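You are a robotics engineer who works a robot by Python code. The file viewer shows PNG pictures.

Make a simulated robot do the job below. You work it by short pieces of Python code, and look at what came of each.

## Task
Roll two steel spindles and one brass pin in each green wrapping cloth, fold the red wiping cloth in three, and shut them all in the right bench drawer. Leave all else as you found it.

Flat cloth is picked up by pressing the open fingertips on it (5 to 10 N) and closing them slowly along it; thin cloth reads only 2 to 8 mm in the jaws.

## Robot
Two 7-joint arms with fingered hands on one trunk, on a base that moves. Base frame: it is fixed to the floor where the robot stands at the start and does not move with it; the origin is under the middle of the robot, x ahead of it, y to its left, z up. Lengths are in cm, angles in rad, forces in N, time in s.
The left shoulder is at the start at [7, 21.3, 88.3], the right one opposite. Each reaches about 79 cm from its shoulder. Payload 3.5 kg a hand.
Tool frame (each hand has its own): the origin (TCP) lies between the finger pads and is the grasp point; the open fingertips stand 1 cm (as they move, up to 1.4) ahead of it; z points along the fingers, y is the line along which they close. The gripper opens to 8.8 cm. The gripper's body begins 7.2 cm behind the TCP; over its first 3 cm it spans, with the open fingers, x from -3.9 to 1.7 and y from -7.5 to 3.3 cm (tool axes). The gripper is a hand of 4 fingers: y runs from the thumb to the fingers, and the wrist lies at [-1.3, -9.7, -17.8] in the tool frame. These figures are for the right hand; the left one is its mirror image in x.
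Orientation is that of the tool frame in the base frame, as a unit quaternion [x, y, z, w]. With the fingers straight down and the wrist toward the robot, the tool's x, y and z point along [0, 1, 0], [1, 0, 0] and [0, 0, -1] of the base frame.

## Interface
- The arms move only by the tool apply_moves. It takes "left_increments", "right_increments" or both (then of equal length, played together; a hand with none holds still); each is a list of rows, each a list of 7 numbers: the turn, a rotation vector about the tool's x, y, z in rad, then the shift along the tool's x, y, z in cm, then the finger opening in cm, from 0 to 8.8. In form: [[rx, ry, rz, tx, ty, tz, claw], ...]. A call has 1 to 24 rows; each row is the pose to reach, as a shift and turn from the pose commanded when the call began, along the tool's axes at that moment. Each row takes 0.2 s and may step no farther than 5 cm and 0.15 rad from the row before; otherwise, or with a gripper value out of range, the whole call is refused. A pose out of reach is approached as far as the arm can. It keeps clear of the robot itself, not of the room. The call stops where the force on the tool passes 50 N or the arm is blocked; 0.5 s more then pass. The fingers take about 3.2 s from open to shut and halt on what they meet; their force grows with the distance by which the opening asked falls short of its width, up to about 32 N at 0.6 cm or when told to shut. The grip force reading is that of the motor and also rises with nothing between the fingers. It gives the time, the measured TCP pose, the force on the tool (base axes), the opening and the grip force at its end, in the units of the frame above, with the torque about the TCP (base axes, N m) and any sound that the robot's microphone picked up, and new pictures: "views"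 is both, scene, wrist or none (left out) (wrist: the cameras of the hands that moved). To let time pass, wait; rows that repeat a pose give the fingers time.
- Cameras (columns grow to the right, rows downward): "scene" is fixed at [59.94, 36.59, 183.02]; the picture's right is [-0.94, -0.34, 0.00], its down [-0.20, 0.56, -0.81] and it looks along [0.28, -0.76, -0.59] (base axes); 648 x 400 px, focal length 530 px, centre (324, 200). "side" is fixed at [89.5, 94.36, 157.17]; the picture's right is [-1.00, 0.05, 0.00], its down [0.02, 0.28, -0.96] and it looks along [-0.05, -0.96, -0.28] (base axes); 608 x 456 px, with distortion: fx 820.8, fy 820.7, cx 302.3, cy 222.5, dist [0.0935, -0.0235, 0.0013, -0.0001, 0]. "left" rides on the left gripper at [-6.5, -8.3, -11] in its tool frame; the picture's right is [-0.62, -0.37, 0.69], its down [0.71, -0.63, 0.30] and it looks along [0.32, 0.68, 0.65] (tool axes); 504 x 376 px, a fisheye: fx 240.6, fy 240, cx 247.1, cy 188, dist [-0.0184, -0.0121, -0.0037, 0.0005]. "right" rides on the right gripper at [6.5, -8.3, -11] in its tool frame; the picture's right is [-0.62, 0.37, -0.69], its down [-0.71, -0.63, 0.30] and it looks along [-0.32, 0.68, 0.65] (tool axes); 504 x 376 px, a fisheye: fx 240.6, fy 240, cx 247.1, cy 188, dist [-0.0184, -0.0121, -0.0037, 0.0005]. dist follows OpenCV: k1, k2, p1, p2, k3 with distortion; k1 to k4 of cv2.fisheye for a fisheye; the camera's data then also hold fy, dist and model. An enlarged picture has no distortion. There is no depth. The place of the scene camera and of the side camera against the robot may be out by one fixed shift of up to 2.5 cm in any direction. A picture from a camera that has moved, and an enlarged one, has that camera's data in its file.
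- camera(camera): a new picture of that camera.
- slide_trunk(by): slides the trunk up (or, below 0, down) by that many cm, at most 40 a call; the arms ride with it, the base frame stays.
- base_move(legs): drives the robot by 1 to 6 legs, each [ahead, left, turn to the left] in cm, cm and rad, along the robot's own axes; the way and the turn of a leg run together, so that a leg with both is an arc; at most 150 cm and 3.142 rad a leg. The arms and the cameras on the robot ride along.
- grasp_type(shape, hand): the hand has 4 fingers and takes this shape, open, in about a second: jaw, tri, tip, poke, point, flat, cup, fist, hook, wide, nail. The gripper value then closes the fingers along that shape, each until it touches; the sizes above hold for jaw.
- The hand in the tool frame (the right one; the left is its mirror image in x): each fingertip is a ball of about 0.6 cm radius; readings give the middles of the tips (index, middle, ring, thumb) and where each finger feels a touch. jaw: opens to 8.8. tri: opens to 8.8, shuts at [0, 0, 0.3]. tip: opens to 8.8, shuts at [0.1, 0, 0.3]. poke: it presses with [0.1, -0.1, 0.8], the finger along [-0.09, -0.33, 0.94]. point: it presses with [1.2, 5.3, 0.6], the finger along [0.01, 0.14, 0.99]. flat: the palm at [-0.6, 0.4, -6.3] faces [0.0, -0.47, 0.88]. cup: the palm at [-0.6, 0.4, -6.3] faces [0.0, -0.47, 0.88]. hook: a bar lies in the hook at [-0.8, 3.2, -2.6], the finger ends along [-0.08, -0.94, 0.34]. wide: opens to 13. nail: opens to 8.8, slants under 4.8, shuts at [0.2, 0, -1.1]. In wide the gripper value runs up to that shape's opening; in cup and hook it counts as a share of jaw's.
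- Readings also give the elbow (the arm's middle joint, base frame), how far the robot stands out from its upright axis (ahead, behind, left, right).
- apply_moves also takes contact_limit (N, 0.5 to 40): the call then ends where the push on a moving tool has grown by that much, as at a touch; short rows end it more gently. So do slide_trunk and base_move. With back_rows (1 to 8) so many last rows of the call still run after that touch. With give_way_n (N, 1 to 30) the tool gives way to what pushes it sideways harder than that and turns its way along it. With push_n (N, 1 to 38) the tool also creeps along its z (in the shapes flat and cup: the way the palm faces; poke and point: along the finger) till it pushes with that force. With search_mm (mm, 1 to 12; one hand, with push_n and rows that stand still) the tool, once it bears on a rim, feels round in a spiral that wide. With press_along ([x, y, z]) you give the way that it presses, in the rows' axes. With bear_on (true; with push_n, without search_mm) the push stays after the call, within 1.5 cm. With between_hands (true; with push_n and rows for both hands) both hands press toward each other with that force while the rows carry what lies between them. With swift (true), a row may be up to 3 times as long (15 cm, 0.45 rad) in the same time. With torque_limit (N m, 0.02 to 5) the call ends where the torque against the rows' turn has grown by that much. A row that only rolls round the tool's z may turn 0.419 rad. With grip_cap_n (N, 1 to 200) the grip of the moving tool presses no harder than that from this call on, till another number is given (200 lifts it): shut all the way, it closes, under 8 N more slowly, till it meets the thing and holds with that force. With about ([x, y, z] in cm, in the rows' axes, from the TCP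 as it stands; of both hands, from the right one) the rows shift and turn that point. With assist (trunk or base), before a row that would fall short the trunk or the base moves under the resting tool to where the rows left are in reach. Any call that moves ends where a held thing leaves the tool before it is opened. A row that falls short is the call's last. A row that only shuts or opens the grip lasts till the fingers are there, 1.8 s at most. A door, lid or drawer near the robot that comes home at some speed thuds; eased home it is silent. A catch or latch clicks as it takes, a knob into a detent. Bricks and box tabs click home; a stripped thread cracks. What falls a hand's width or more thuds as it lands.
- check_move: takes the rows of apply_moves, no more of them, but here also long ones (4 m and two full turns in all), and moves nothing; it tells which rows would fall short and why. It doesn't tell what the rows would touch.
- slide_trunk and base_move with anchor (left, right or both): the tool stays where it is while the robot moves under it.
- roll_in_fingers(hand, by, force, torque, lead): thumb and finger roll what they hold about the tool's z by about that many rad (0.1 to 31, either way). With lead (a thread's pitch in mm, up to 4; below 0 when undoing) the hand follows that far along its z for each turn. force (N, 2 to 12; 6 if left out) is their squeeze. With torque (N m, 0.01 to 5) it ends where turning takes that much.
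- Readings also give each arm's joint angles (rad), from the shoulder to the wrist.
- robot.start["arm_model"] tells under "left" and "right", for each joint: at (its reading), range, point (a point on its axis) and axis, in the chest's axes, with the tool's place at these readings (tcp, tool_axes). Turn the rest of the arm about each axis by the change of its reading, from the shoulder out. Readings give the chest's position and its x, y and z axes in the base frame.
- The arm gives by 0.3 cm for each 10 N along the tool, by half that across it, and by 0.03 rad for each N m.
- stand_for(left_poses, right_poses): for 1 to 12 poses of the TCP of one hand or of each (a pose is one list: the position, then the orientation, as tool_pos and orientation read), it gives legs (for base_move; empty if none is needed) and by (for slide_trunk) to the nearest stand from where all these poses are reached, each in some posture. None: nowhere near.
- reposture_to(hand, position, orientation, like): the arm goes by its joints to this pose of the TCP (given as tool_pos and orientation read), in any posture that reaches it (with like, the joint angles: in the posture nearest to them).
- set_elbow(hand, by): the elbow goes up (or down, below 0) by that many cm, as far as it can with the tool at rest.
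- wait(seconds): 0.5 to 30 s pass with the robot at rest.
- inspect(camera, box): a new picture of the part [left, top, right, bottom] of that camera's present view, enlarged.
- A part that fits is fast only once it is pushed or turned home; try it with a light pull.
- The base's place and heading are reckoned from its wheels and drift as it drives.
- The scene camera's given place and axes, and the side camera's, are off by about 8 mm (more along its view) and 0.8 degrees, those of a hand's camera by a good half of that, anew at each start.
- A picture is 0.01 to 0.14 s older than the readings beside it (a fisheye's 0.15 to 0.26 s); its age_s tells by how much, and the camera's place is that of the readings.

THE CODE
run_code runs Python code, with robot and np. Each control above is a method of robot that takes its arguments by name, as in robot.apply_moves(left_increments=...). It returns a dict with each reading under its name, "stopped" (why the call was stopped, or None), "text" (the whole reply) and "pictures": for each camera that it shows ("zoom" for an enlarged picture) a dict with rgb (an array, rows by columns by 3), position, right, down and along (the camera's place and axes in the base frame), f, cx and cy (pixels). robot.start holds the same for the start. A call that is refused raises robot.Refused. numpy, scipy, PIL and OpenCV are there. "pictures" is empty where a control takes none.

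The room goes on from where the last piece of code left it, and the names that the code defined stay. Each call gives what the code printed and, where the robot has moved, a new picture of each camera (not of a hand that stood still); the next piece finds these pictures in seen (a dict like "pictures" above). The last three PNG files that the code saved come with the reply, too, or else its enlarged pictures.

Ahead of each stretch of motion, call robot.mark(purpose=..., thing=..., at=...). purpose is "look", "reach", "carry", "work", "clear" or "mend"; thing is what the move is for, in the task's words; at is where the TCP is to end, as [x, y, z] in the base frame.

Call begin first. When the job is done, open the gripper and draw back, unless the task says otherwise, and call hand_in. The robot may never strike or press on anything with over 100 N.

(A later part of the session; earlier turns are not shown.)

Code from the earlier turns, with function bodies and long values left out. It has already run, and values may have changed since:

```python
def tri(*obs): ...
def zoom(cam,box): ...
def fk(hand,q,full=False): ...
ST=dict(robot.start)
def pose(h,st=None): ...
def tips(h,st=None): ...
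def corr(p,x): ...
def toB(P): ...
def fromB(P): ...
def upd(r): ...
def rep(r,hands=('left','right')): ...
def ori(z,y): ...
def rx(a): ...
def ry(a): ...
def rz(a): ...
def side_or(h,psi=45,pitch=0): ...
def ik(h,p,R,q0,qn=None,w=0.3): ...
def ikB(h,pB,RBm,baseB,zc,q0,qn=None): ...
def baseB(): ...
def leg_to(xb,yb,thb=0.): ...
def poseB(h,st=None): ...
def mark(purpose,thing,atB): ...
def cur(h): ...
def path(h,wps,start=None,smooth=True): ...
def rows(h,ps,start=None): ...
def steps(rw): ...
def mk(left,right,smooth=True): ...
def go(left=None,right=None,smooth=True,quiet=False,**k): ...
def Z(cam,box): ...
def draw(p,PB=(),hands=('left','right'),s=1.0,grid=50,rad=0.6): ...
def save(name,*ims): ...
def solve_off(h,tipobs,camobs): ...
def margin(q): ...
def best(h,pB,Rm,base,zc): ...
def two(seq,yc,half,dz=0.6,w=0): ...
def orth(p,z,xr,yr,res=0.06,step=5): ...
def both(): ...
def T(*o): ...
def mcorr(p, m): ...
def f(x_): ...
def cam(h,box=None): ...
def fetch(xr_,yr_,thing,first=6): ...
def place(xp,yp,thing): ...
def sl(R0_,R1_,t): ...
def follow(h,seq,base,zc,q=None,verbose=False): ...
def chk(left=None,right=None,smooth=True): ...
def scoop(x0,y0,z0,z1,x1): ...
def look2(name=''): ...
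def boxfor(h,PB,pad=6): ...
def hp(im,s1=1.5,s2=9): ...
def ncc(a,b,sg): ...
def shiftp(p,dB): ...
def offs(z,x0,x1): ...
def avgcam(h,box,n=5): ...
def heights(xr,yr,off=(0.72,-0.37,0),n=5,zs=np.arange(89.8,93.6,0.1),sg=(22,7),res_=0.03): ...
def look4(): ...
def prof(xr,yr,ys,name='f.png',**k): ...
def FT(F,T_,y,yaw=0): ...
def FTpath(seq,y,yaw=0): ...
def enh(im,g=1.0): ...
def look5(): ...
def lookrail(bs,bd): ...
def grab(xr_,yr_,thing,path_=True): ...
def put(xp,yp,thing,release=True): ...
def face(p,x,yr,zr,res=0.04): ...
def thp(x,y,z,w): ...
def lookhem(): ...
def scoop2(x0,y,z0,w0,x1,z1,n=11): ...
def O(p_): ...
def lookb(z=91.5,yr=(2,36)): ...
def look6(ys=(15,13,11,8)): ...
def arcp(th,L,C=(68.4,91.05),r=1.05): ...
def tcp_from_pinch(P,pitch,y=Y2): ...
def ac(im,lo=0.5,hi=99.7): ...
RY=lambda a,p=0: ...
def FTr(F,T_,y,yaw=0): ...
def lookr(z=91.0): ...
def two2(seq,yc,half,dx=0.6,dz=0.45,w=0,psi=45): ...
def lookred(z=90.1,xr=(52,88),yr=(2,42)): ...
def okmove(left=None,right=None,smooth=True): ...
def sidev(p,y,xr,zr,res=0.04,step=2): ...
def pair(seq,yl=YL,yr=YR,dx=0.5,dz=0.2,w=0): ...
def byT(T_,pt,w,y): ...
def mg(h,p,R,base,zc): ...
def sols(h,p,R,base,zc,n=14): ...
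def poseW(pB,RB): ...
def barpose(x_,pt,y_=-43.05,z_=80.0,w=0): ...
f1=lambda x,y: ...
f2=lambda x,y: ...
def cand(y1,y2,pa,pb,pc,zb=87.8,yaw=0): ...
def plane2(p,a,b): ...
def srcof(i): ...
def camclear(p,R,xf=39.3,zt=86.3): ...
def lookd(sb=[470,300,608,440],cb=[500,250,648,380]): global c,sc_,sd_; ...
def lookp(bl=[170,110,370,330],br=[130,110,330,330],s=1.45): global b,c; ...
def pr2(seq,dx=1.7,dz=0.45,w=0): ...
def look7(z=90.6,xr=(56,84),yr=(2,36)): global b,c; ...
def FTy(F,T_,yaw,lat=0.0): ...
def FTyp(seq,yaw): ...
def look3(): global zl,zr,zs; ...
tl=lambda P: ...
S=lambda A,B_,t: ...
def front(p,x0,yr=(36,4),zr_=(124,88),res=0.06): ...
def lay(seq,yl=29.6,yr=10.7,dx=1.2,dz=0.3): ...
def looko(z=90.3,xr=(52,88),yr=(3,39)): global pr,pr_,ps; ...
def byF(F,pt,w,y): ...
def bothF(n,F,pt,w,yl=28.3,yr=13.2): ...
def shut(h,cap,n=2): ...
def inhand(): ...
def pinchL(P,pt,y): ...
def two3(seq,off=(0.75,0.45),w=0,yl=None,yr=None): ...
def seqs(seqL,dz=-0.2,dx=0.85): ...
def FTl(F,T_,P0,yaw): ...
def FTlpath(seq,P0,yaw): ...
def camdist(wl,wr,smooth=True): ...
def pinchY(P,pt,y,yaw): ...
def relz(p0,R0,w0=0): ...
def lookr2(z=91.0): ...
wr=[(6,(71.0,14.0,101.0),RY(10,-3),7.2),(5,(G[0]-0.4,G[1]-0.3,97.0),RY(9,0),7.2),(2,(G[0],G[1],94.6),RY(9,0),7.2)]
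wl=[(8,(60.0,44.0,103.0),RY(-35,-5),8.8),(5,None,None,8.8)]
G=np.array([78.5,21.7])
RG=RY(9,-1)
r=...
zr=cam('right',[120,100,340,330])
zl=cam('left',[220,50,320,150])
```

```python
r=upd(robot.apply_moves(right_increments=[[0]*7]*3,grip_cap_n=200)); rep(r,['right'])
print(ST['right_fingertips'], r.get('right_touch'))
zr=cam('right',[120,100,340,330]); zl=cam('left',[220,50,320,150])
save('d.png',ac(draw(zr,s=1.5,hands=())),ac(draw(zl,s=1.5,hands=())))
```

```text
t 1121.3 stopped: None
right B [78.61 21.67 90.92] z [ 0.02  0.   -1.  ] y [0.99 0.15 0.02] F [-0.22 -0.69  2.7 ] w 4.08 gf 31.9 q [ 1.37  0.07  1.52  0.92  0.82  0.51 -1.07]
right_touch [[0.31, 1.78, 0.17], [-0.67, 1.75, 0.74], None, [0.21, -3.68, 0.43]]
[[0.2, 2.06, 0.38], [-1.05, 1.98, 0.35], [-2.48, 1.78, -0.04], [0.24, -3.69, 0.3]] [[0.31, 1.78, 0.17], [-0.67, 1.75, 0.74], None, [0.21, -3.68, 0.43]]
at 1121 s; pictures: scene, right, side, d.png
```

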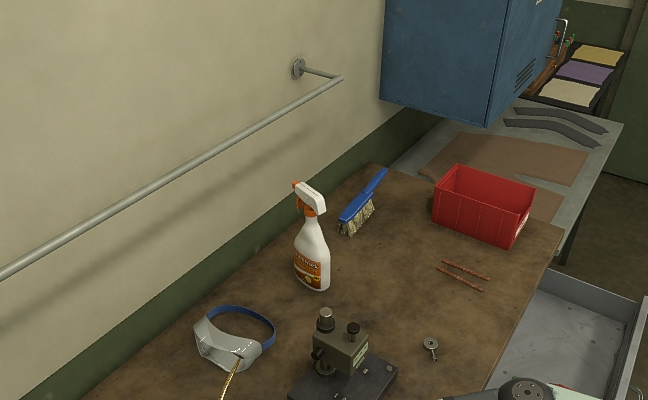

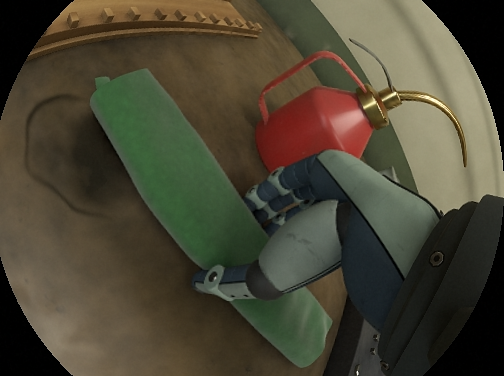

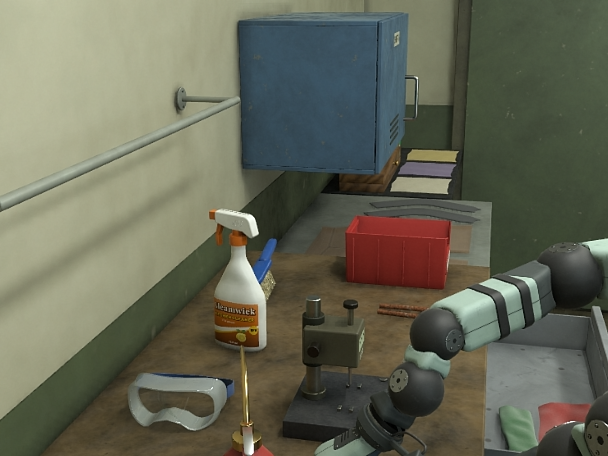

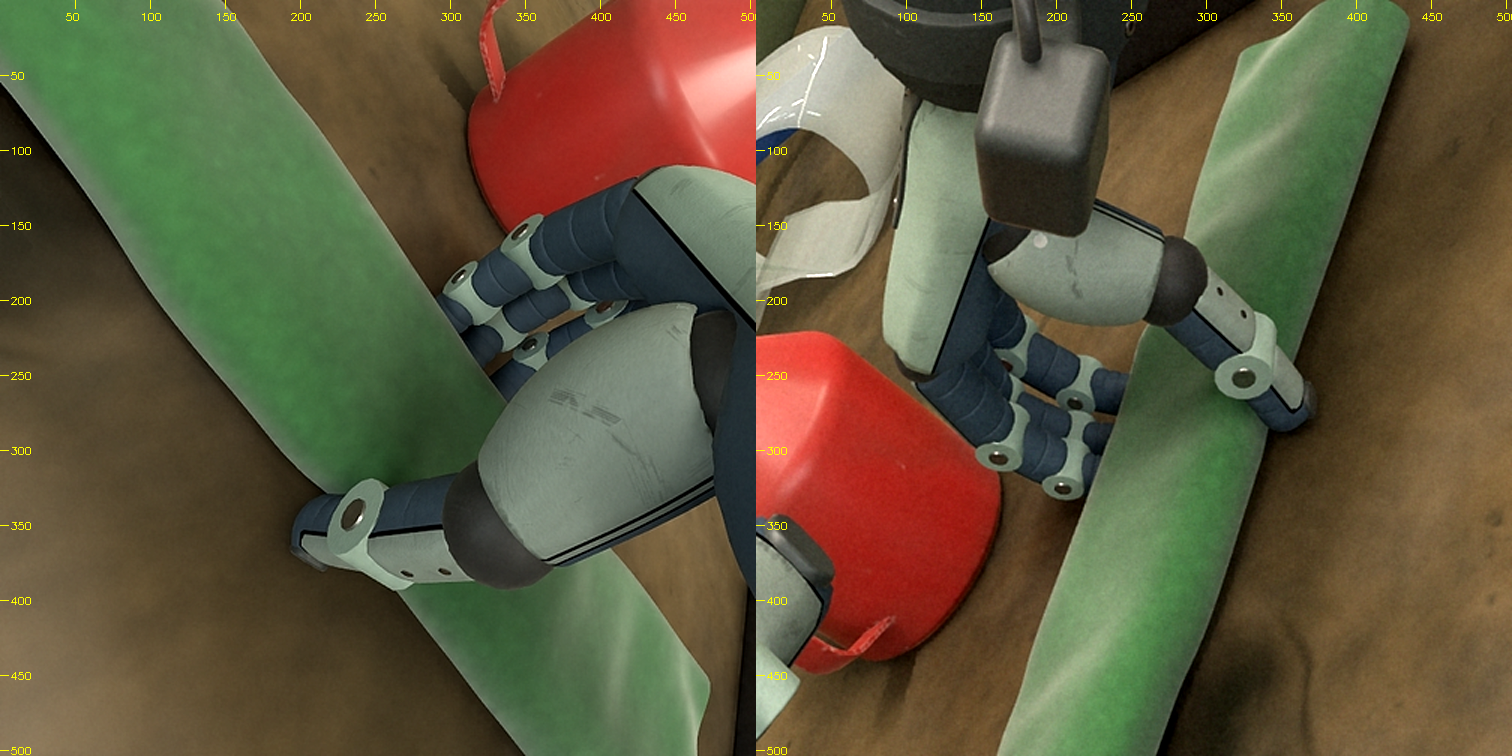

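```python
p0,R0,_=cur('right')
mark('carry','green wrapping cloth roll (second)',(68,10,96.5))
r=go(right=[(2,p0+[0,0,0.5],RG,0),(2,p0+[-0.2,0,1.8],RG,0),(2,None,None,0)],smooth=False)
print(ST['right_fingertips'], r.get('right_touch'), toB(np.array(ST['right_torque'])))
zr=cam('right',[60,40,360,370]); zl=cam('left',[220,30,350,180])
save('d.png',ac(draw(zr,s=1.5,hands=())),ac(draw(zl,s=1.5,hands=())))
```

```text
t 1123.1 stopped: None
right B [78.45 21.71 92.82] z [ 0.02  0.   -1.  ] y [0.99 0.16 0.02] F [ 0.85 -0.06  3.3 ] w 0.48 gf 32.3 q [ 1.4   0.09  1.53  0.97  0.86  0.51 -1.04]
right_touch [[0.49, 0.13, 0.62], None, None, [0.11, -1.47, 0.41]]
['right_touch: [[0.49, 0.13, 0.62], -, -, [0.11, -1.47, 0.41]]']
[[0.53, 0.6, 0.4], [-0.89, 0.7, 0.55], [-2.27, 0.81, -0.22], [0.25, -2.0, 0.18]] [[0.49, 0.13, 0.62], None, None, [0.11, -1.47, 0.41]] [ 0.11 -0.33  0.02]
at 1124 s; pictures: scene, right, side, d.png
```

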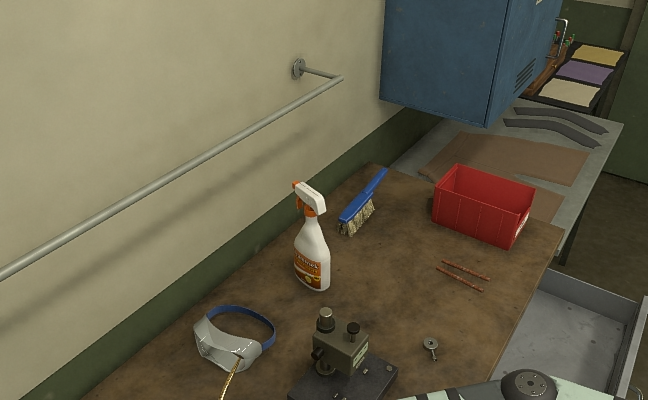

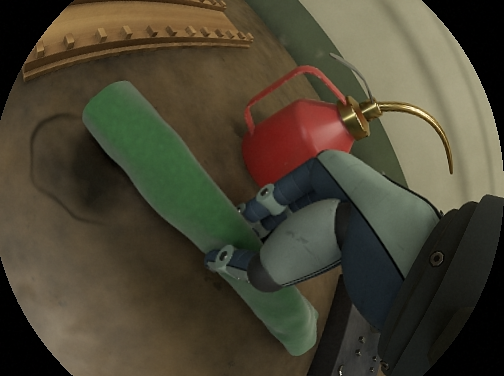

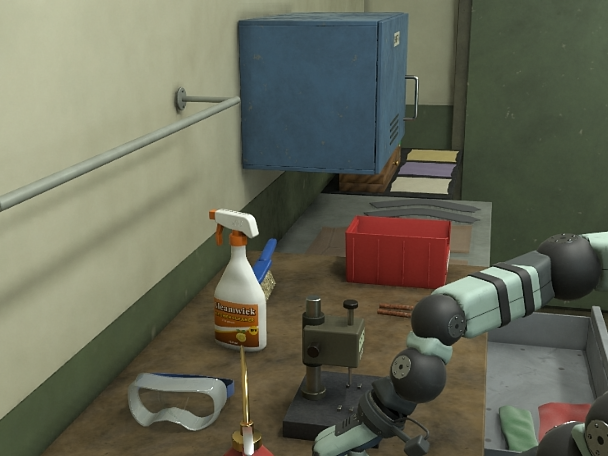

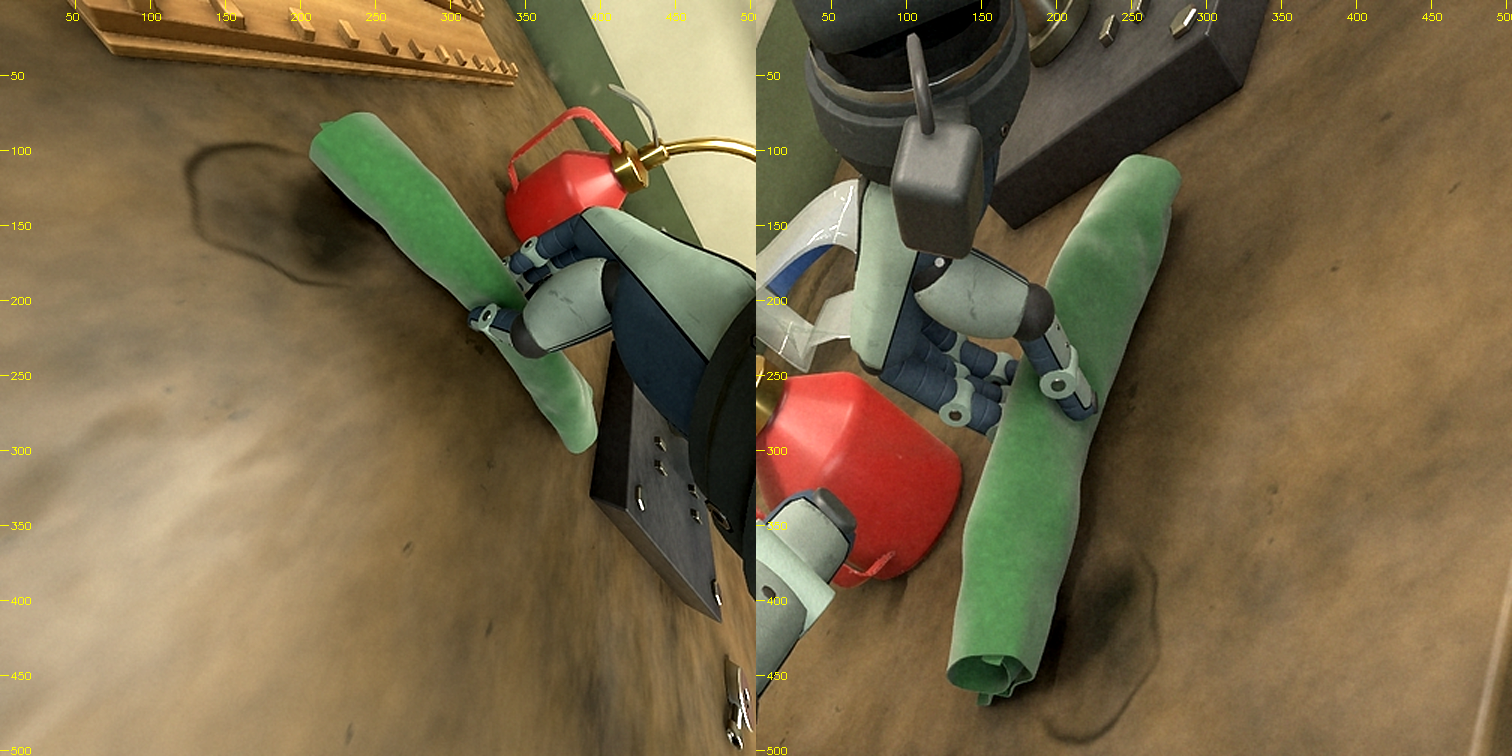

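```python
p0,R0,_=cur('right')
mark('mend','green wrapping cloth roll (second)',(77.8,21.6,91.0))
c0=p0-0.6*R0[:,1]
W=[(1,p0+(c0-p0)*min(1,k/4),RG,w) for k,w in enumerate((1.7,2.2,2.7,3.3,3.9,4.5,5.1,5.6),1)]
r=go(right=W,smooth=False)
print(ST['right_fingertips'])
zr=cam('right'); zl=cam('left',[220,30,350,180])
save('d.png',draw(zr,s=1.6,hands=()),ac(draw(zl,s=1.4,hands=())))
save('e.png',ac(orth(zr,91.5,(68,88),(5,37),0.035,2)))
print(toB(zr['position']))
```

```text
t 1127.4 stopped: None
right B [77.73 21.59 92.48] z [ 0.01  0.   -1.  ] y [0.99 0.15 0.01] F [-0.71 -0.42 -0.6 ] w 5.41 gf 0.0 q [ 1.4   0.1   1.53  1.01  0.88  0.53 -1.01]
[[0.42, 3.37, 0.29], [-0.87, 3.45, 0.3], [-2.32, 3.35, -0.02], [-0.08, -3.3, 0.19]]
[ 68.43  26.72 103.38]
at 1127 s; pictures: scene, right, side, d.png, e.png
```

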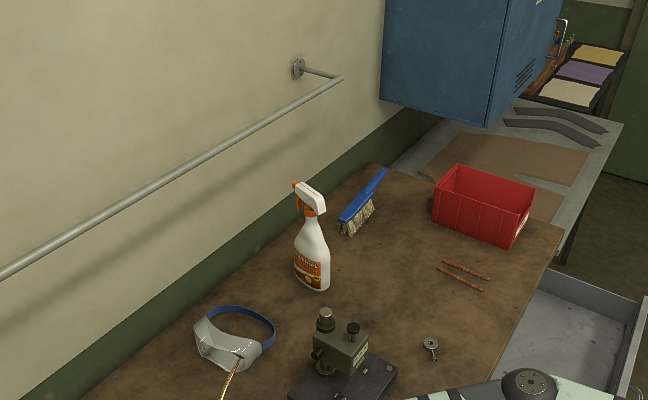

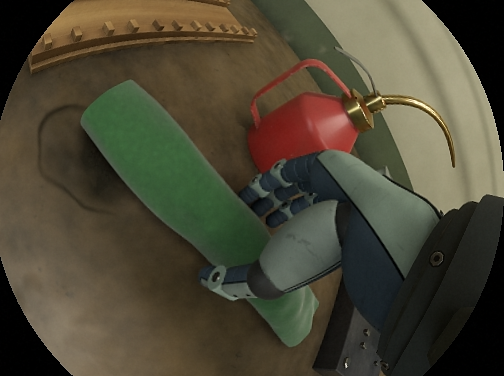

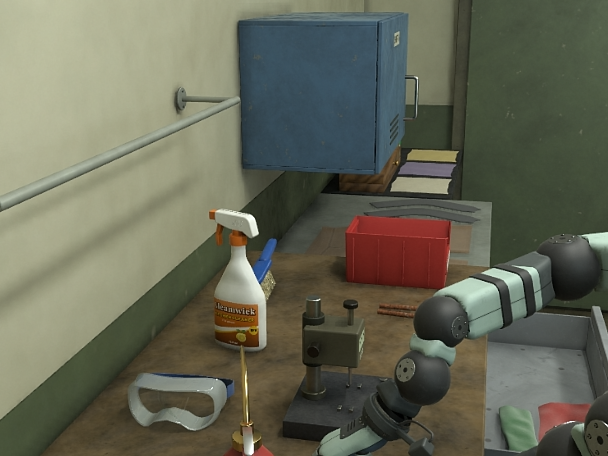

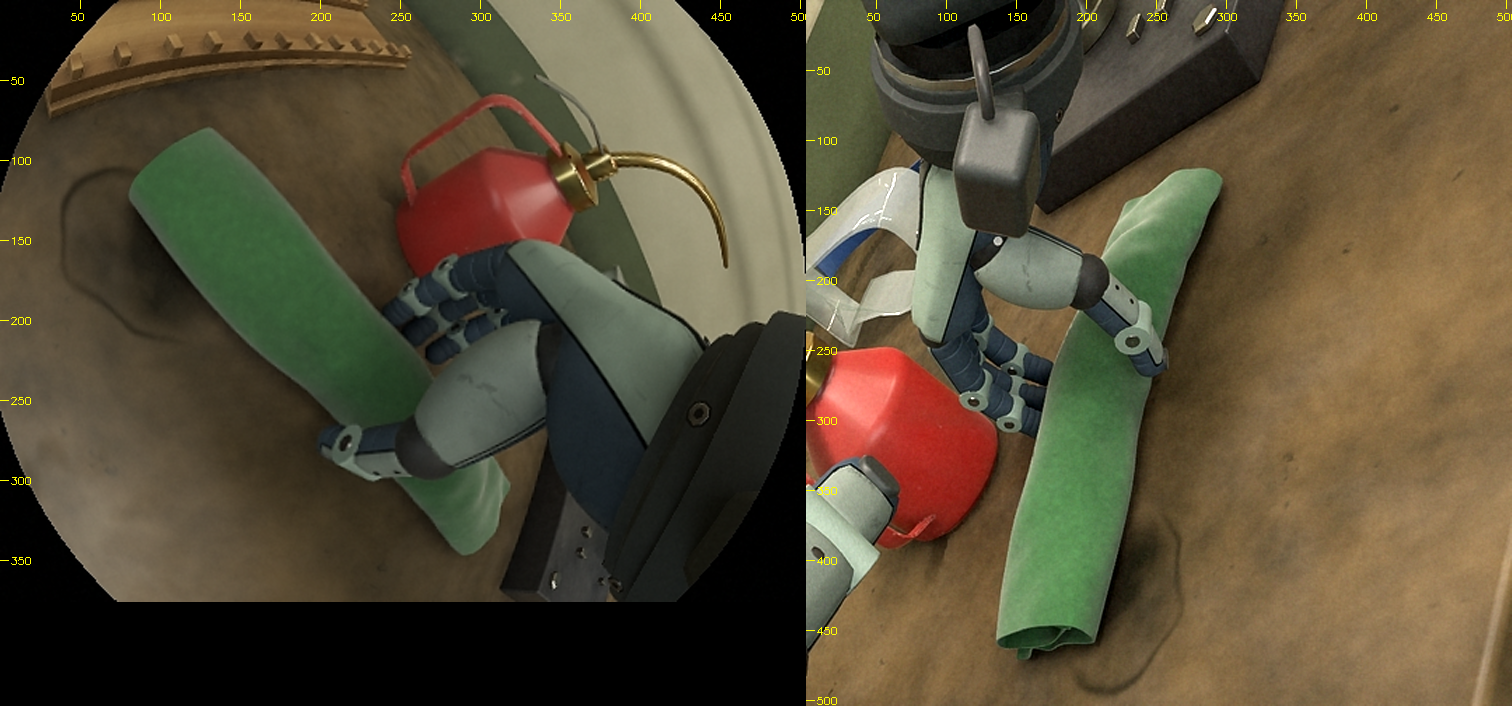

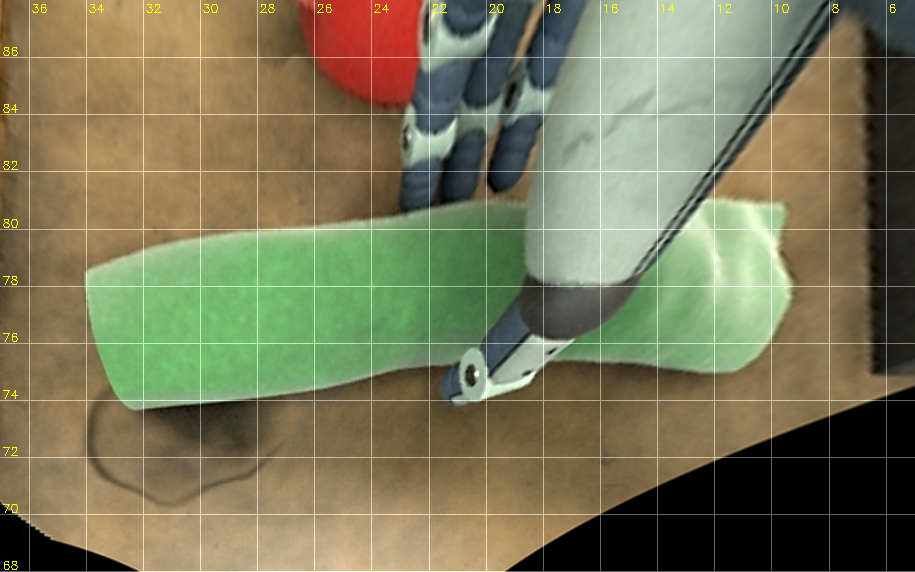

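```python
RG=RY(6,0.5); G=np.array([77.85,21.7])
r=go(right=[(2,(G[0],G[1],92.1),RG,6.4),(3,(G[0],G[1],91.0),RG,6.4)],smooth=False,contact_limit=4)
print([np.round(toB(t),2) for t in tips('right')])
if r['stopped'] is None or cur('right')[0][2]<91.2:
    r=upd(robot.apply_moves(right_increments=[[0]*7]*3,grip_cap_n=200)); rep(r,['right'])
    print(ST['right_fingertips'], r.get('right_touch'))
zr=cam('right',[120,100,340,330]); zl=cam('left',[220,30,350,180])
save('d.png',ac(draw(zr,s=1.5,hands=())),ac(draw(zl,s=1.5,hands=())))
```

```text
t 1128.8 stopped: None
right B [77.81 21.73 91.03] z [-0.01  0.   -1.  ] y [ 0.99  0.11 -0.01] F [-1.1  -0.53 -0.4 ] w 6.19 gf 0.0 q [ 1.37  0.06  1.52  0.94  0.87  0.53 -0.99]
[array([81.55, 22.56, 90.75]), array([81.69, 21.24, 90.74]), array([81.86, 19.78, 91.  ]), array([73.98, 21.32, 90.79])]
t 1132.1 stopped: None
right B [77.88 21.68 91.12] z [-0.  0. -1.] y [ 0.99  0.11 -0.  ] F [-0.23 -1.    1.4 ] w 1.43 gf 32.2 q [ 1.37  0.06  1.52  0.94  0.87  0.53 -0.99]
right_touch [[0.58, 1.03, 0.49], None, None, [0.29, -2.28, 0.25]]
[[0.53, 1.54, 0.38], [-1.11, 1.26, 0.36], [-2.37, 1.11, 0.09], [0.35, -2.79, 0.34]] [[0.58, 1.03, 0.49], None, None, [0.29, -2.28, 0.25]]
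at 1132 s; pictures: scene, right, side, d.png
```

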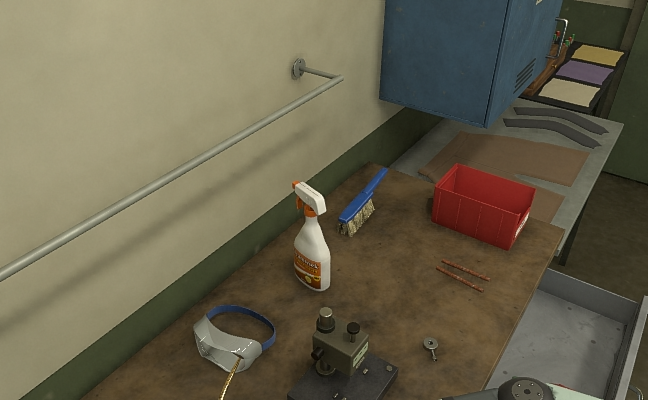

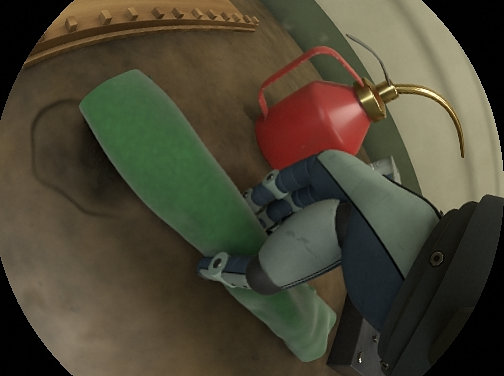

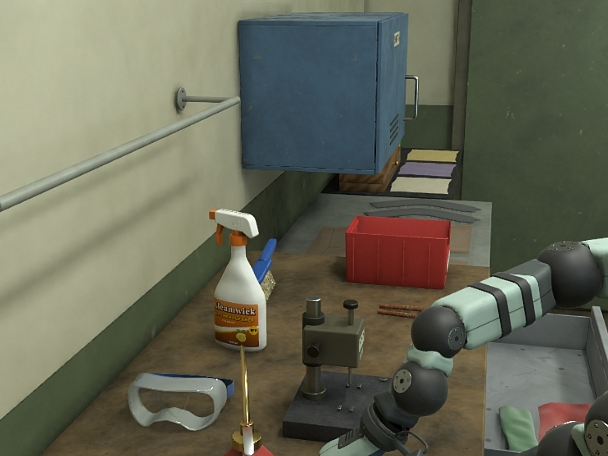

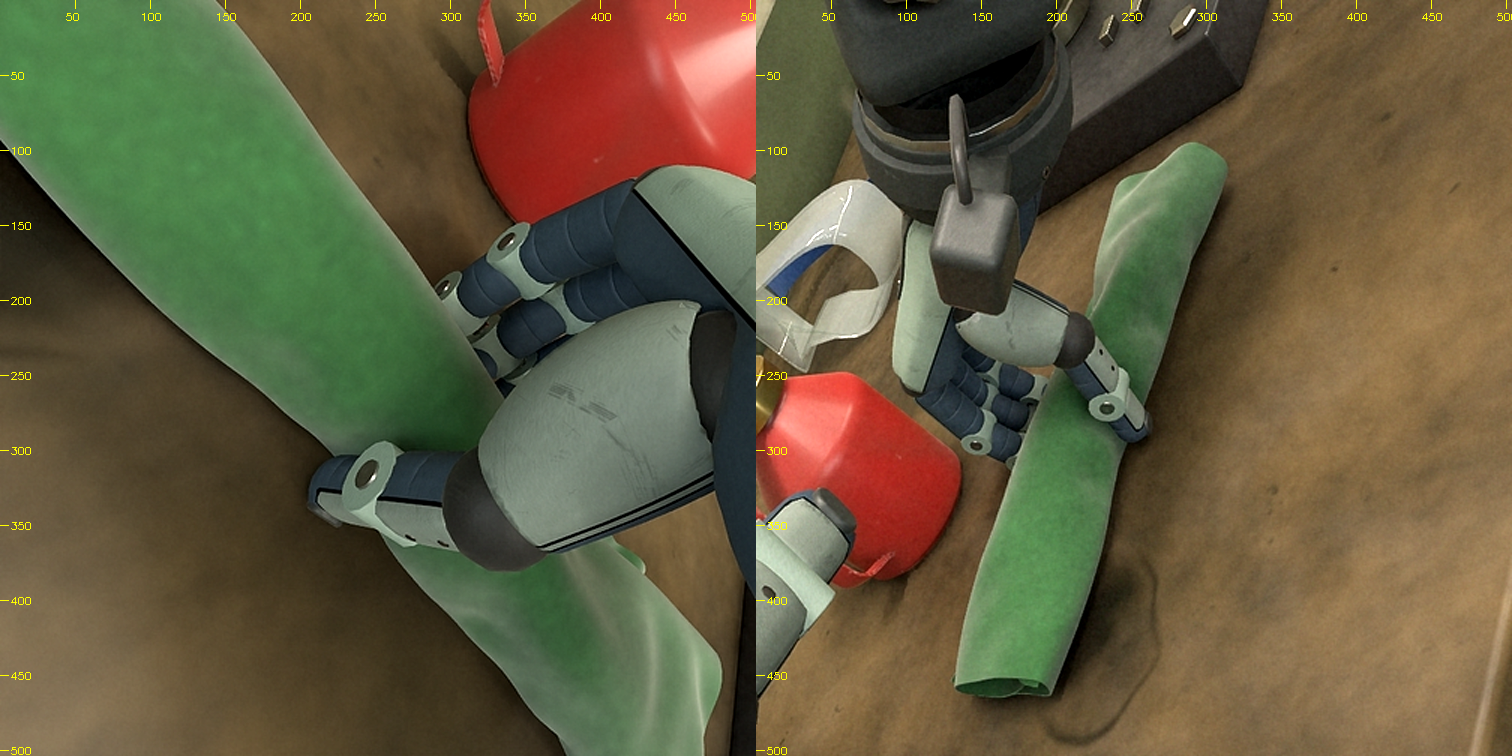

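```python
r=upd(robot.apply_moves(right_increments=[[0,0,0,0,0,0.15,0],[0,0,0,0,0,0.3,0],[0,0,0,0,0,0.45,0],[0,0,0,0,0,0.45,0],[0,0,0,0,0,0.45,0]],grip_cap_n=200)); rep(r,['right'])
print(ST['right_fingertips'], r.get('right_touch'))
print([np.round(toB(t),2) for t in tips('right')])
zr=cam('right',[120,100,340,330]); zl=cam('left',[220,30,350,180])
save('d.png',ac(draw(zr,s=1.5,hands=())),ac(draw(zl,s=1.5,hands=())))
```

```text
t 1133.6 stopped: None
right B [77.97 21.6  91.12] z [ 0.  0. -1.] y [0.99 0.1  0.  ] F [ 2.39 -2.85  8.9 ] w 0.95 gf 32.0 q [ 1.37  0.06  1.52  0.93  0.86  0.53 -0.99]
right_touch [[0.53, 1.05, 0.38], [-0.26, 0.82, 0.35], None, [0.47, -2.53, 0.35]]
[[0.48, 1.29, 0.49], [-0.54, 1.18, 0.4], [-2.11, 0.97, 0.01], [0.51, -2.98, 0.25]] [[0.53, 1.05, 0.38], [-0.26, 0.82, 0.35], None, [0.47, -2.53, 0.35]]
[array([79.21, 22.21, 90.64]), array([79.2 , 21.19, 90.72]), array([79.15, 19.6 , 91.11]), array([74.95, 21.8 , 90.86])]
at 1134 s; pictures: scene, side, d.png
```

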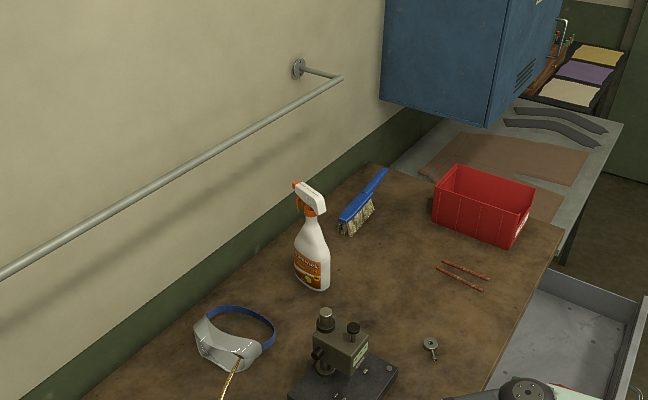

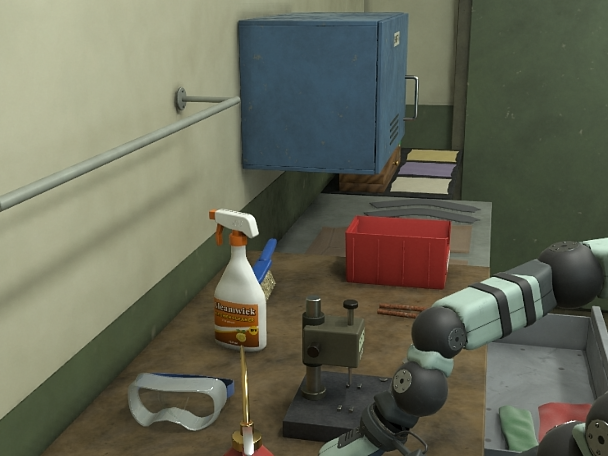

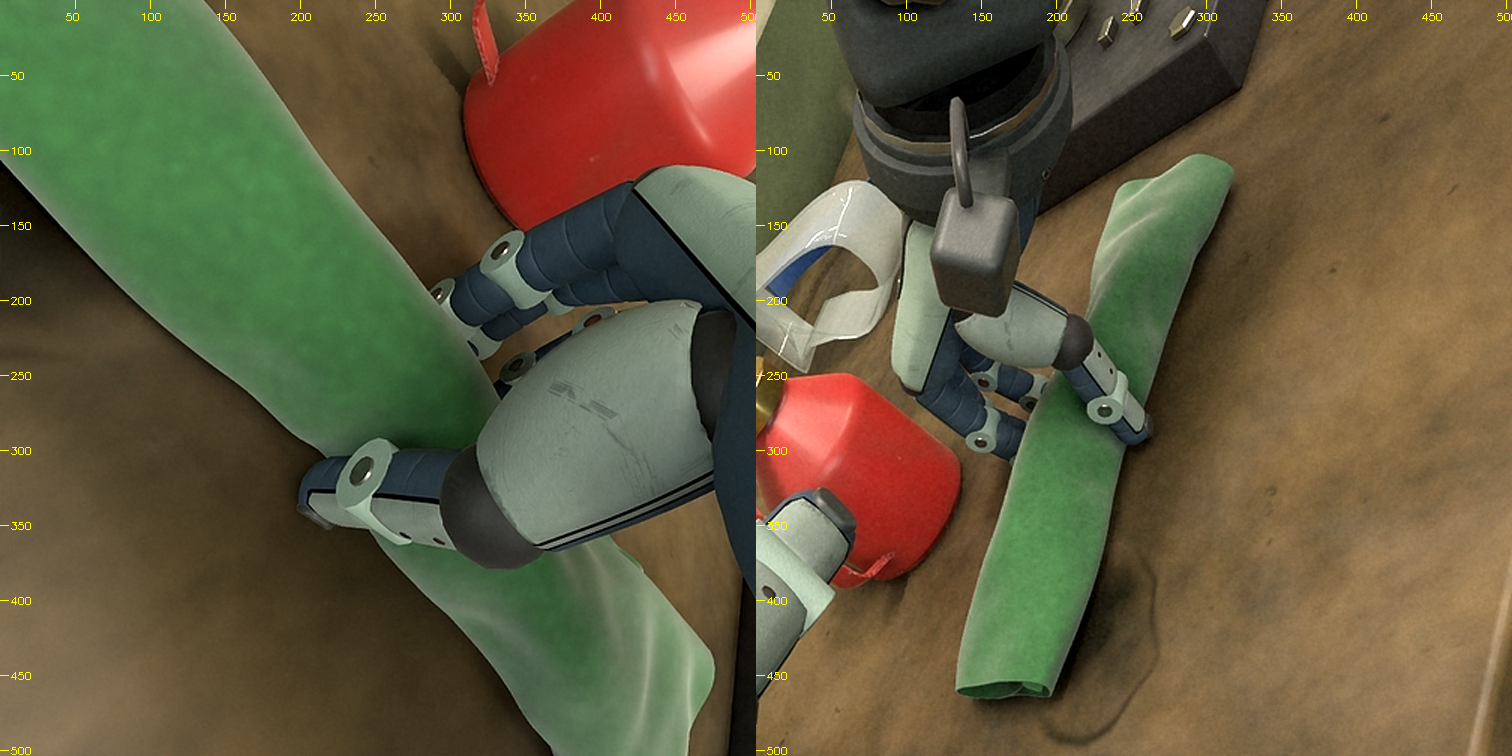

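```python
RG=RY(6,-2.2)
r=go(right=[(2,(77.85,21.7,90.65),RG,0),(2,None,None,0)],smooth=False,grip_cap_n=2.5)
print(ST['right_fingertips'], r.get('right_touch'))
print([np.round(toB(t),2) for t in tips('right')])
```

```text
t 1138.8 stopped: None
right B [77.91 21.97 91.09] z [ 0.04  0.   -1.  ] y [0.99 0.1  0.04] F [ 0.34  0.62 15.2 ] w 1.36 gf 3.3 q [ 1.37  0.07  1.5   0.97  0.83  0.57 -0.98]
right_touch [[0.66, 0.64, 0.56], None, None, [0.27, -3.4, 0.9]]
['right_touch: [[0.66, 0.64, 0.56], -, -, [0.27, -3.4, 0.9]]']
[[0.48, 1.24, 0.53], [-1.05, 1.18, 0.55], [-2.24, 0.99, 0.04], [0.31, -3.11, 0.4]] [[0.66, 0.64, 0.56], None, None, [0.27, -3.4, 0.9]]
[array([79.12, 22.58, 90.61]), array([79.22, 21.05, 90.59]), array([79.13, 19.84, 91.09]), array([74.81, 21.96, 90.57])]
at 1139 s; pictures: scene, right, side
```

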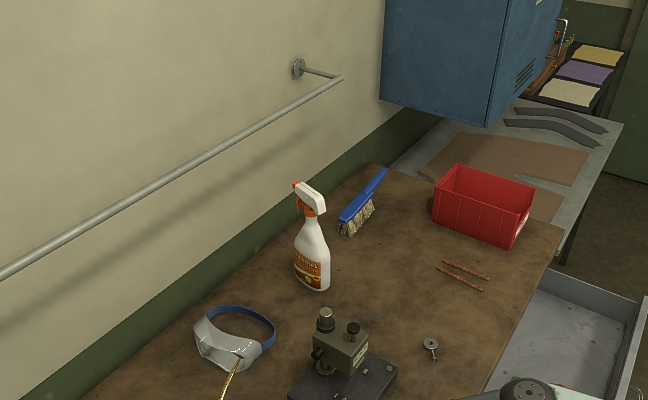

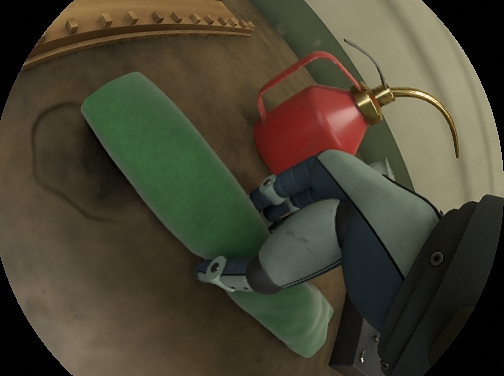

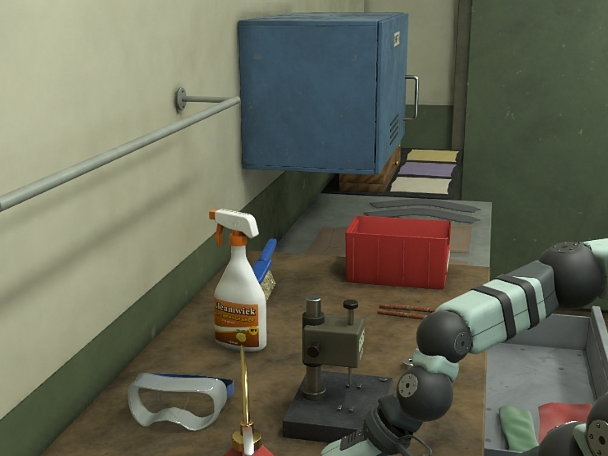

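```python
r=go(right=[(1,(77.85,21.8,90.92),RG,0),(4,None,None,0)],smooth=False,grip_cap_n=200)
print(ST['right_fingertips'], r.get('right_touch'))
print([np.round(toB(t),2) for t in tips('right')])
zr=cam('right',[120,100,340,330]); zl=cam('left',[220,30,350,180])
save('d.png',ac(draw(zr,s=1.5,hands=())),ac(draw(zl,s=1.5,hands=())))
```

```text
t 1140.0 stopped: None
right B [77.83 21.77 91.11] z [ 0.04  0.01 -1.  ] y [0.99 0.11 0.04] F [ 0.71 -1.36 17.3 ] w 0.85 gf 31.9 q [ 1.37  0.08  1.5   0.99  0.82  0.57 -0.98]
right_touch [[0.65, 0.76, 0.52], [-0.59, 0.58, 0.36], None, [0.18, -3.2, 0.87]]
['right_touch: [[0.65, 0.76, 0.52], [-0.59, 0.58, 0.36], -, [0.18, -3.2, 0.87]]']
[[0.53, 1.17, 0.5], [-0.72, 1.06, 0.53], [-2.34, 0.9, -0.03], [0.52, -2.96, 0.36]] [[0.65, 0.76, 0.52], [-0.59, 0.58, 0.36], None, [0.18, -3.2, 0.87]]
[array([78.95, 22.43, 90.66]), array([78.98, 21.17, 90.62]), array([78.97, 19.54, 91.17]), array([74.84, 21.97, 90.64])]
at 1140 s; pictures: scene, right, side, d.png
```

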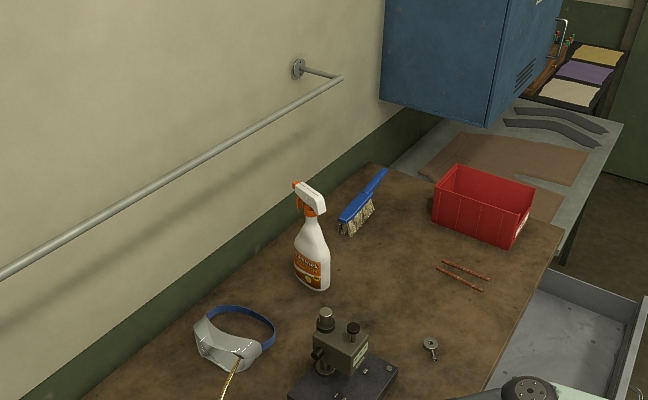

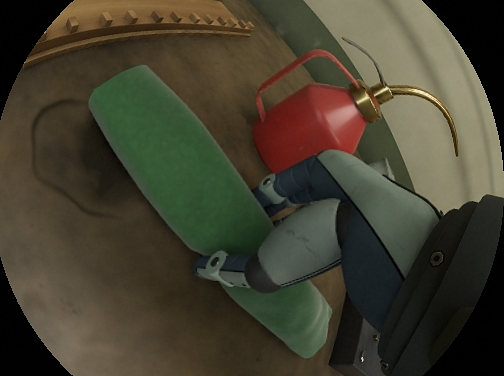

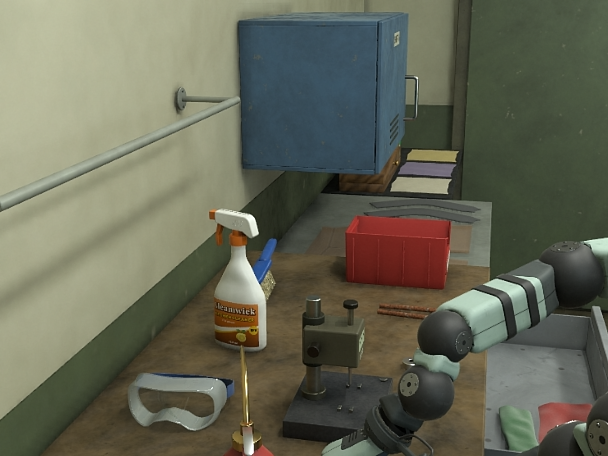

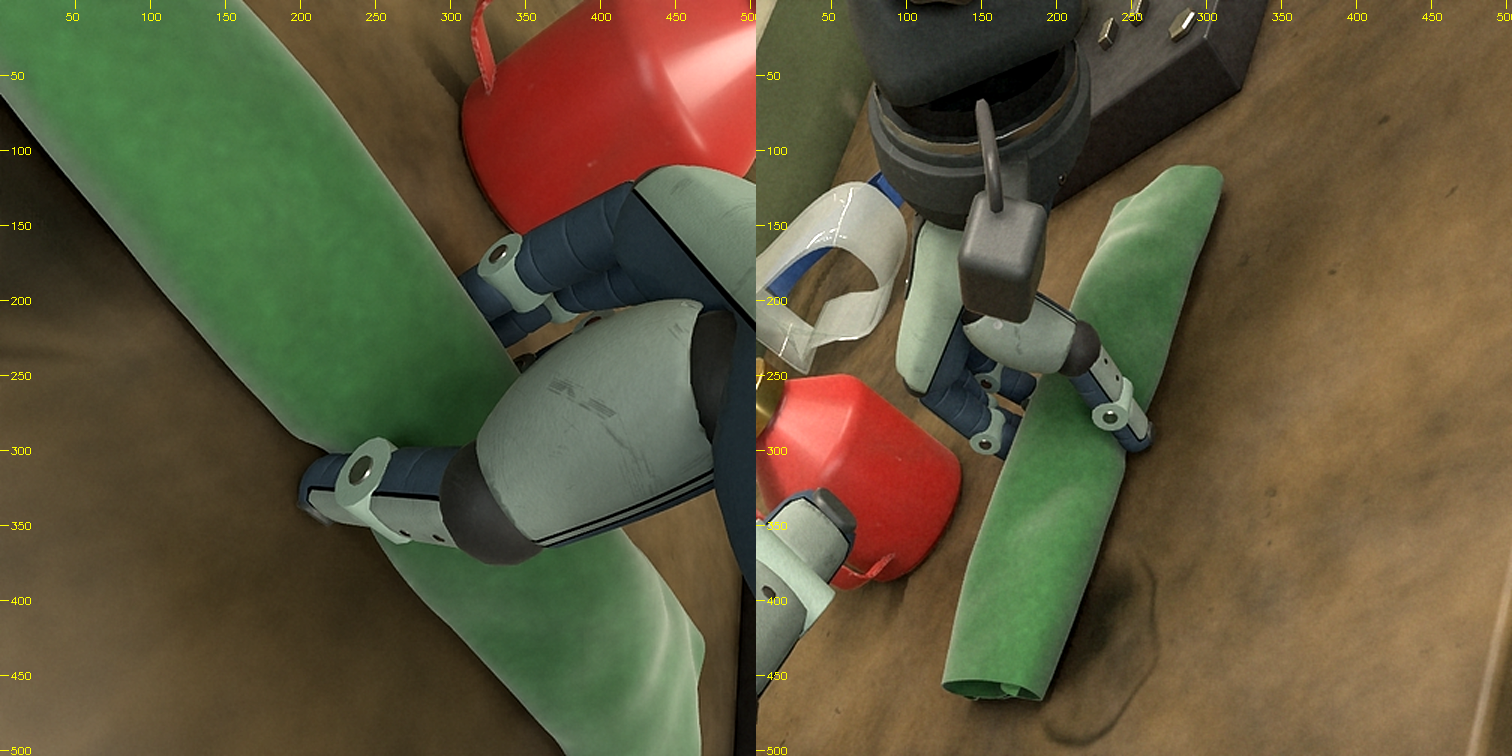

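```python
mark('carry','green wrapping cloth roll (second)',(68,10,96.5))
r=go(right=[(3,(77.85,21.8,91.5),RG,0),(3,(77.7,21.8,92.7),RG,0),(3,None,None,0)],smooth=False)
print(ST['right_fingertips'], r.get('right_touch'), toB(np.array(ST['right_torque'])))
print([np.round(toB(t),2) for t in tips('right')])
zr=cam('right',[60,40,360,370]); zl=cam('left',[220,30,350,180])
save('d.png',ac(draw(zr,s=1.5,hands=())),ac(draw(zl,s=1.5,hands=())))
```

```text
t 1141.9 stopped: None
right B [77.58 21.64 91.29] z [ 0.03  0.   -1.  ] y [0.99 0.11 0.03] F [-1.1  -0.53 -6.6 ] w 0.78 gf 32.4 q [ 1.38  0.09  1.5   1.02  0.85  0.58 -0.95]
right_touch [[0.64, 0.79, 0.46], [-0.61, 0.57, 0.33], None, [0.31, -2.53, 0.07]]
['right_touch: [[0.64, 0.79, 0.46], [-0.61, 0.57, 0.33], -, [0.31, -2.53, 0.07]]']
[[0.62, 1.32, 0.54], [-0.51, 1.08, 0.51], [-2.31, 0.97, 0.04], [0.52, -2.96, 0.36]] [[0.64, 0.79, 0.46], [-0.61, 0.57, 0.33], None, [0.31, -2.53, 0.07]] [ 0.04 -0.22  0.01]
[array([78.85, 22.4 , 90.79]), array([78.73, 21.25, 90.82]), array([78.8 , 19.44, 91.29]), array([74.6 , 21.83, 90.84])]
at 1142 s; pictures: scene, side, d.png
```

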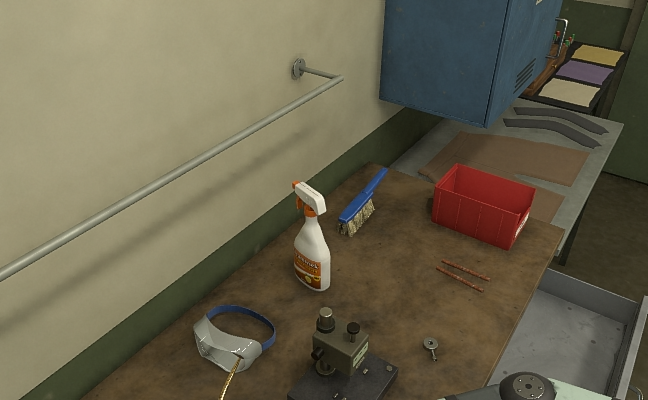

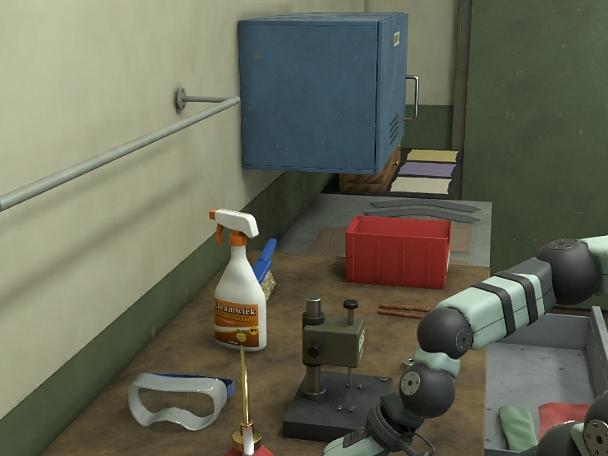

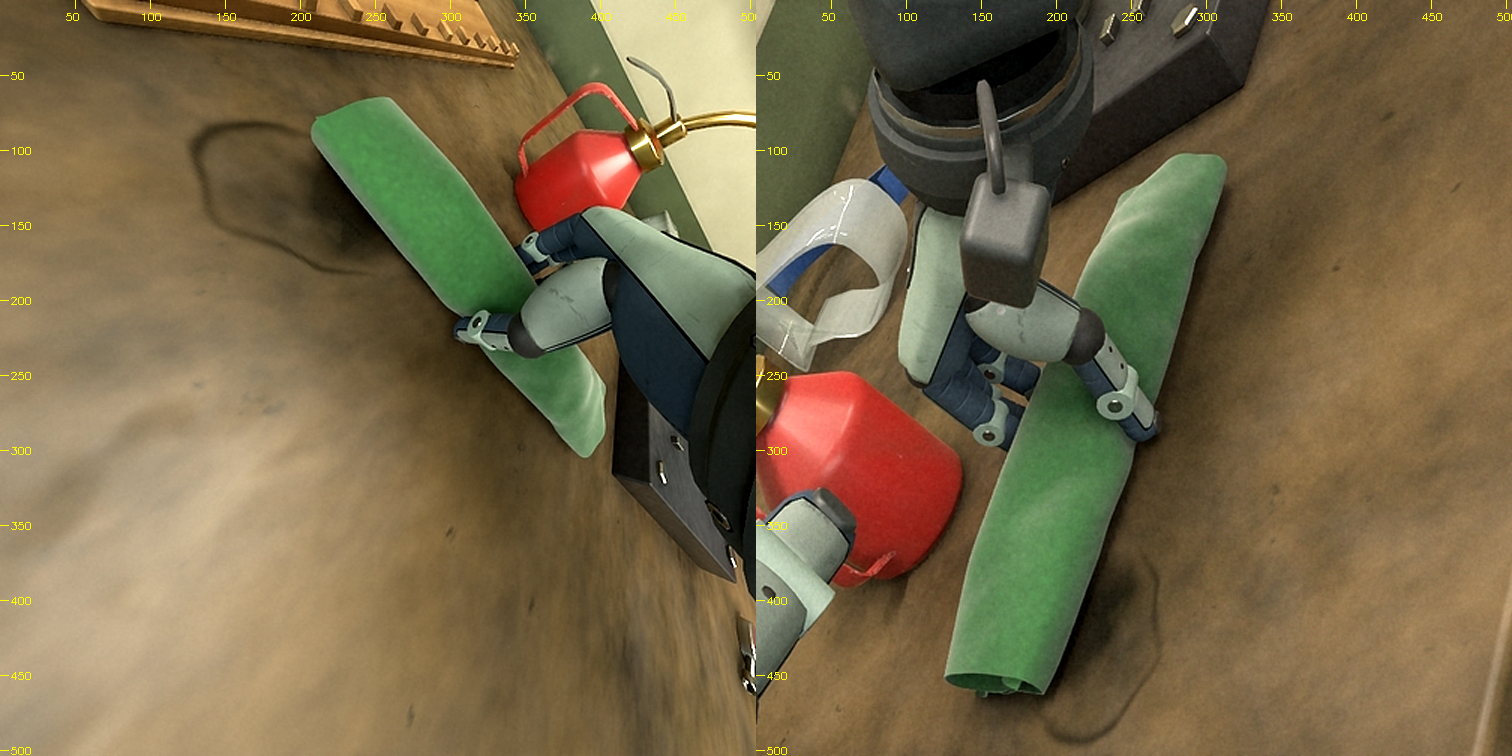

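```python
W=[(4,(77.2,21.6,94.0),RG,0),(6,(73.2,19.0,95.6),RY(3,-2.2),0),(7,(71.5,12.0,95.8),RY(0,-2.2),0),(2,None,None,0)]
if okmove(None,W):
    r=go(right=W)
    print(ST['right_fingertips'], r.get('right_touch'), toB(np.array(ST['right_torque'])))
    zr=cam('right'); zl=cam('left',[270,0,410,140]); zs=Z('side',[340,340,500,456])
    save('d.png',draw(zr,s=1.5,hands=()),ac(draw(zl,s=1.5,hands=())))
    save('e.png',ac(draw(zs,s=1.5,hands=())))
```

```text
t 1145.9 stopped: None
right B [71.5  11.99 96.04] z [ 0.03 -0.   -1.  ] y [ 1.   -0.    0.03] F [-1.16 -0.65 -6.8 ] w 0.78 gf 32.4 q [ 1.4   0.47  1.65  1.61  1.2   0.75 -0.62]
right_touch [[0.67, 0.82, 0.43], [-0.55, 0.56, 0.42], None, [0.39, -2.52, 0.06]]
['right_touch: [[0.67, 0.82, 0.43], [-0.55, 0.56, 0.42], -, [0.39, -2.52, 0.06]]']
[[0.62, 1.32, 0.54], [-0.51, 1.08, 0.51], [-2.31, 0.97, 0.04], [0.52, -2.96, 0.36]] [[0.67, 0.82, 0.43], [-0.55, 0.56, 0.42], None, [0.39, -2.52, 0.06]] [ 0.05 -0.21  0.03]
at 1146 s; pictures: scene, right, side, d.png, e.png
```

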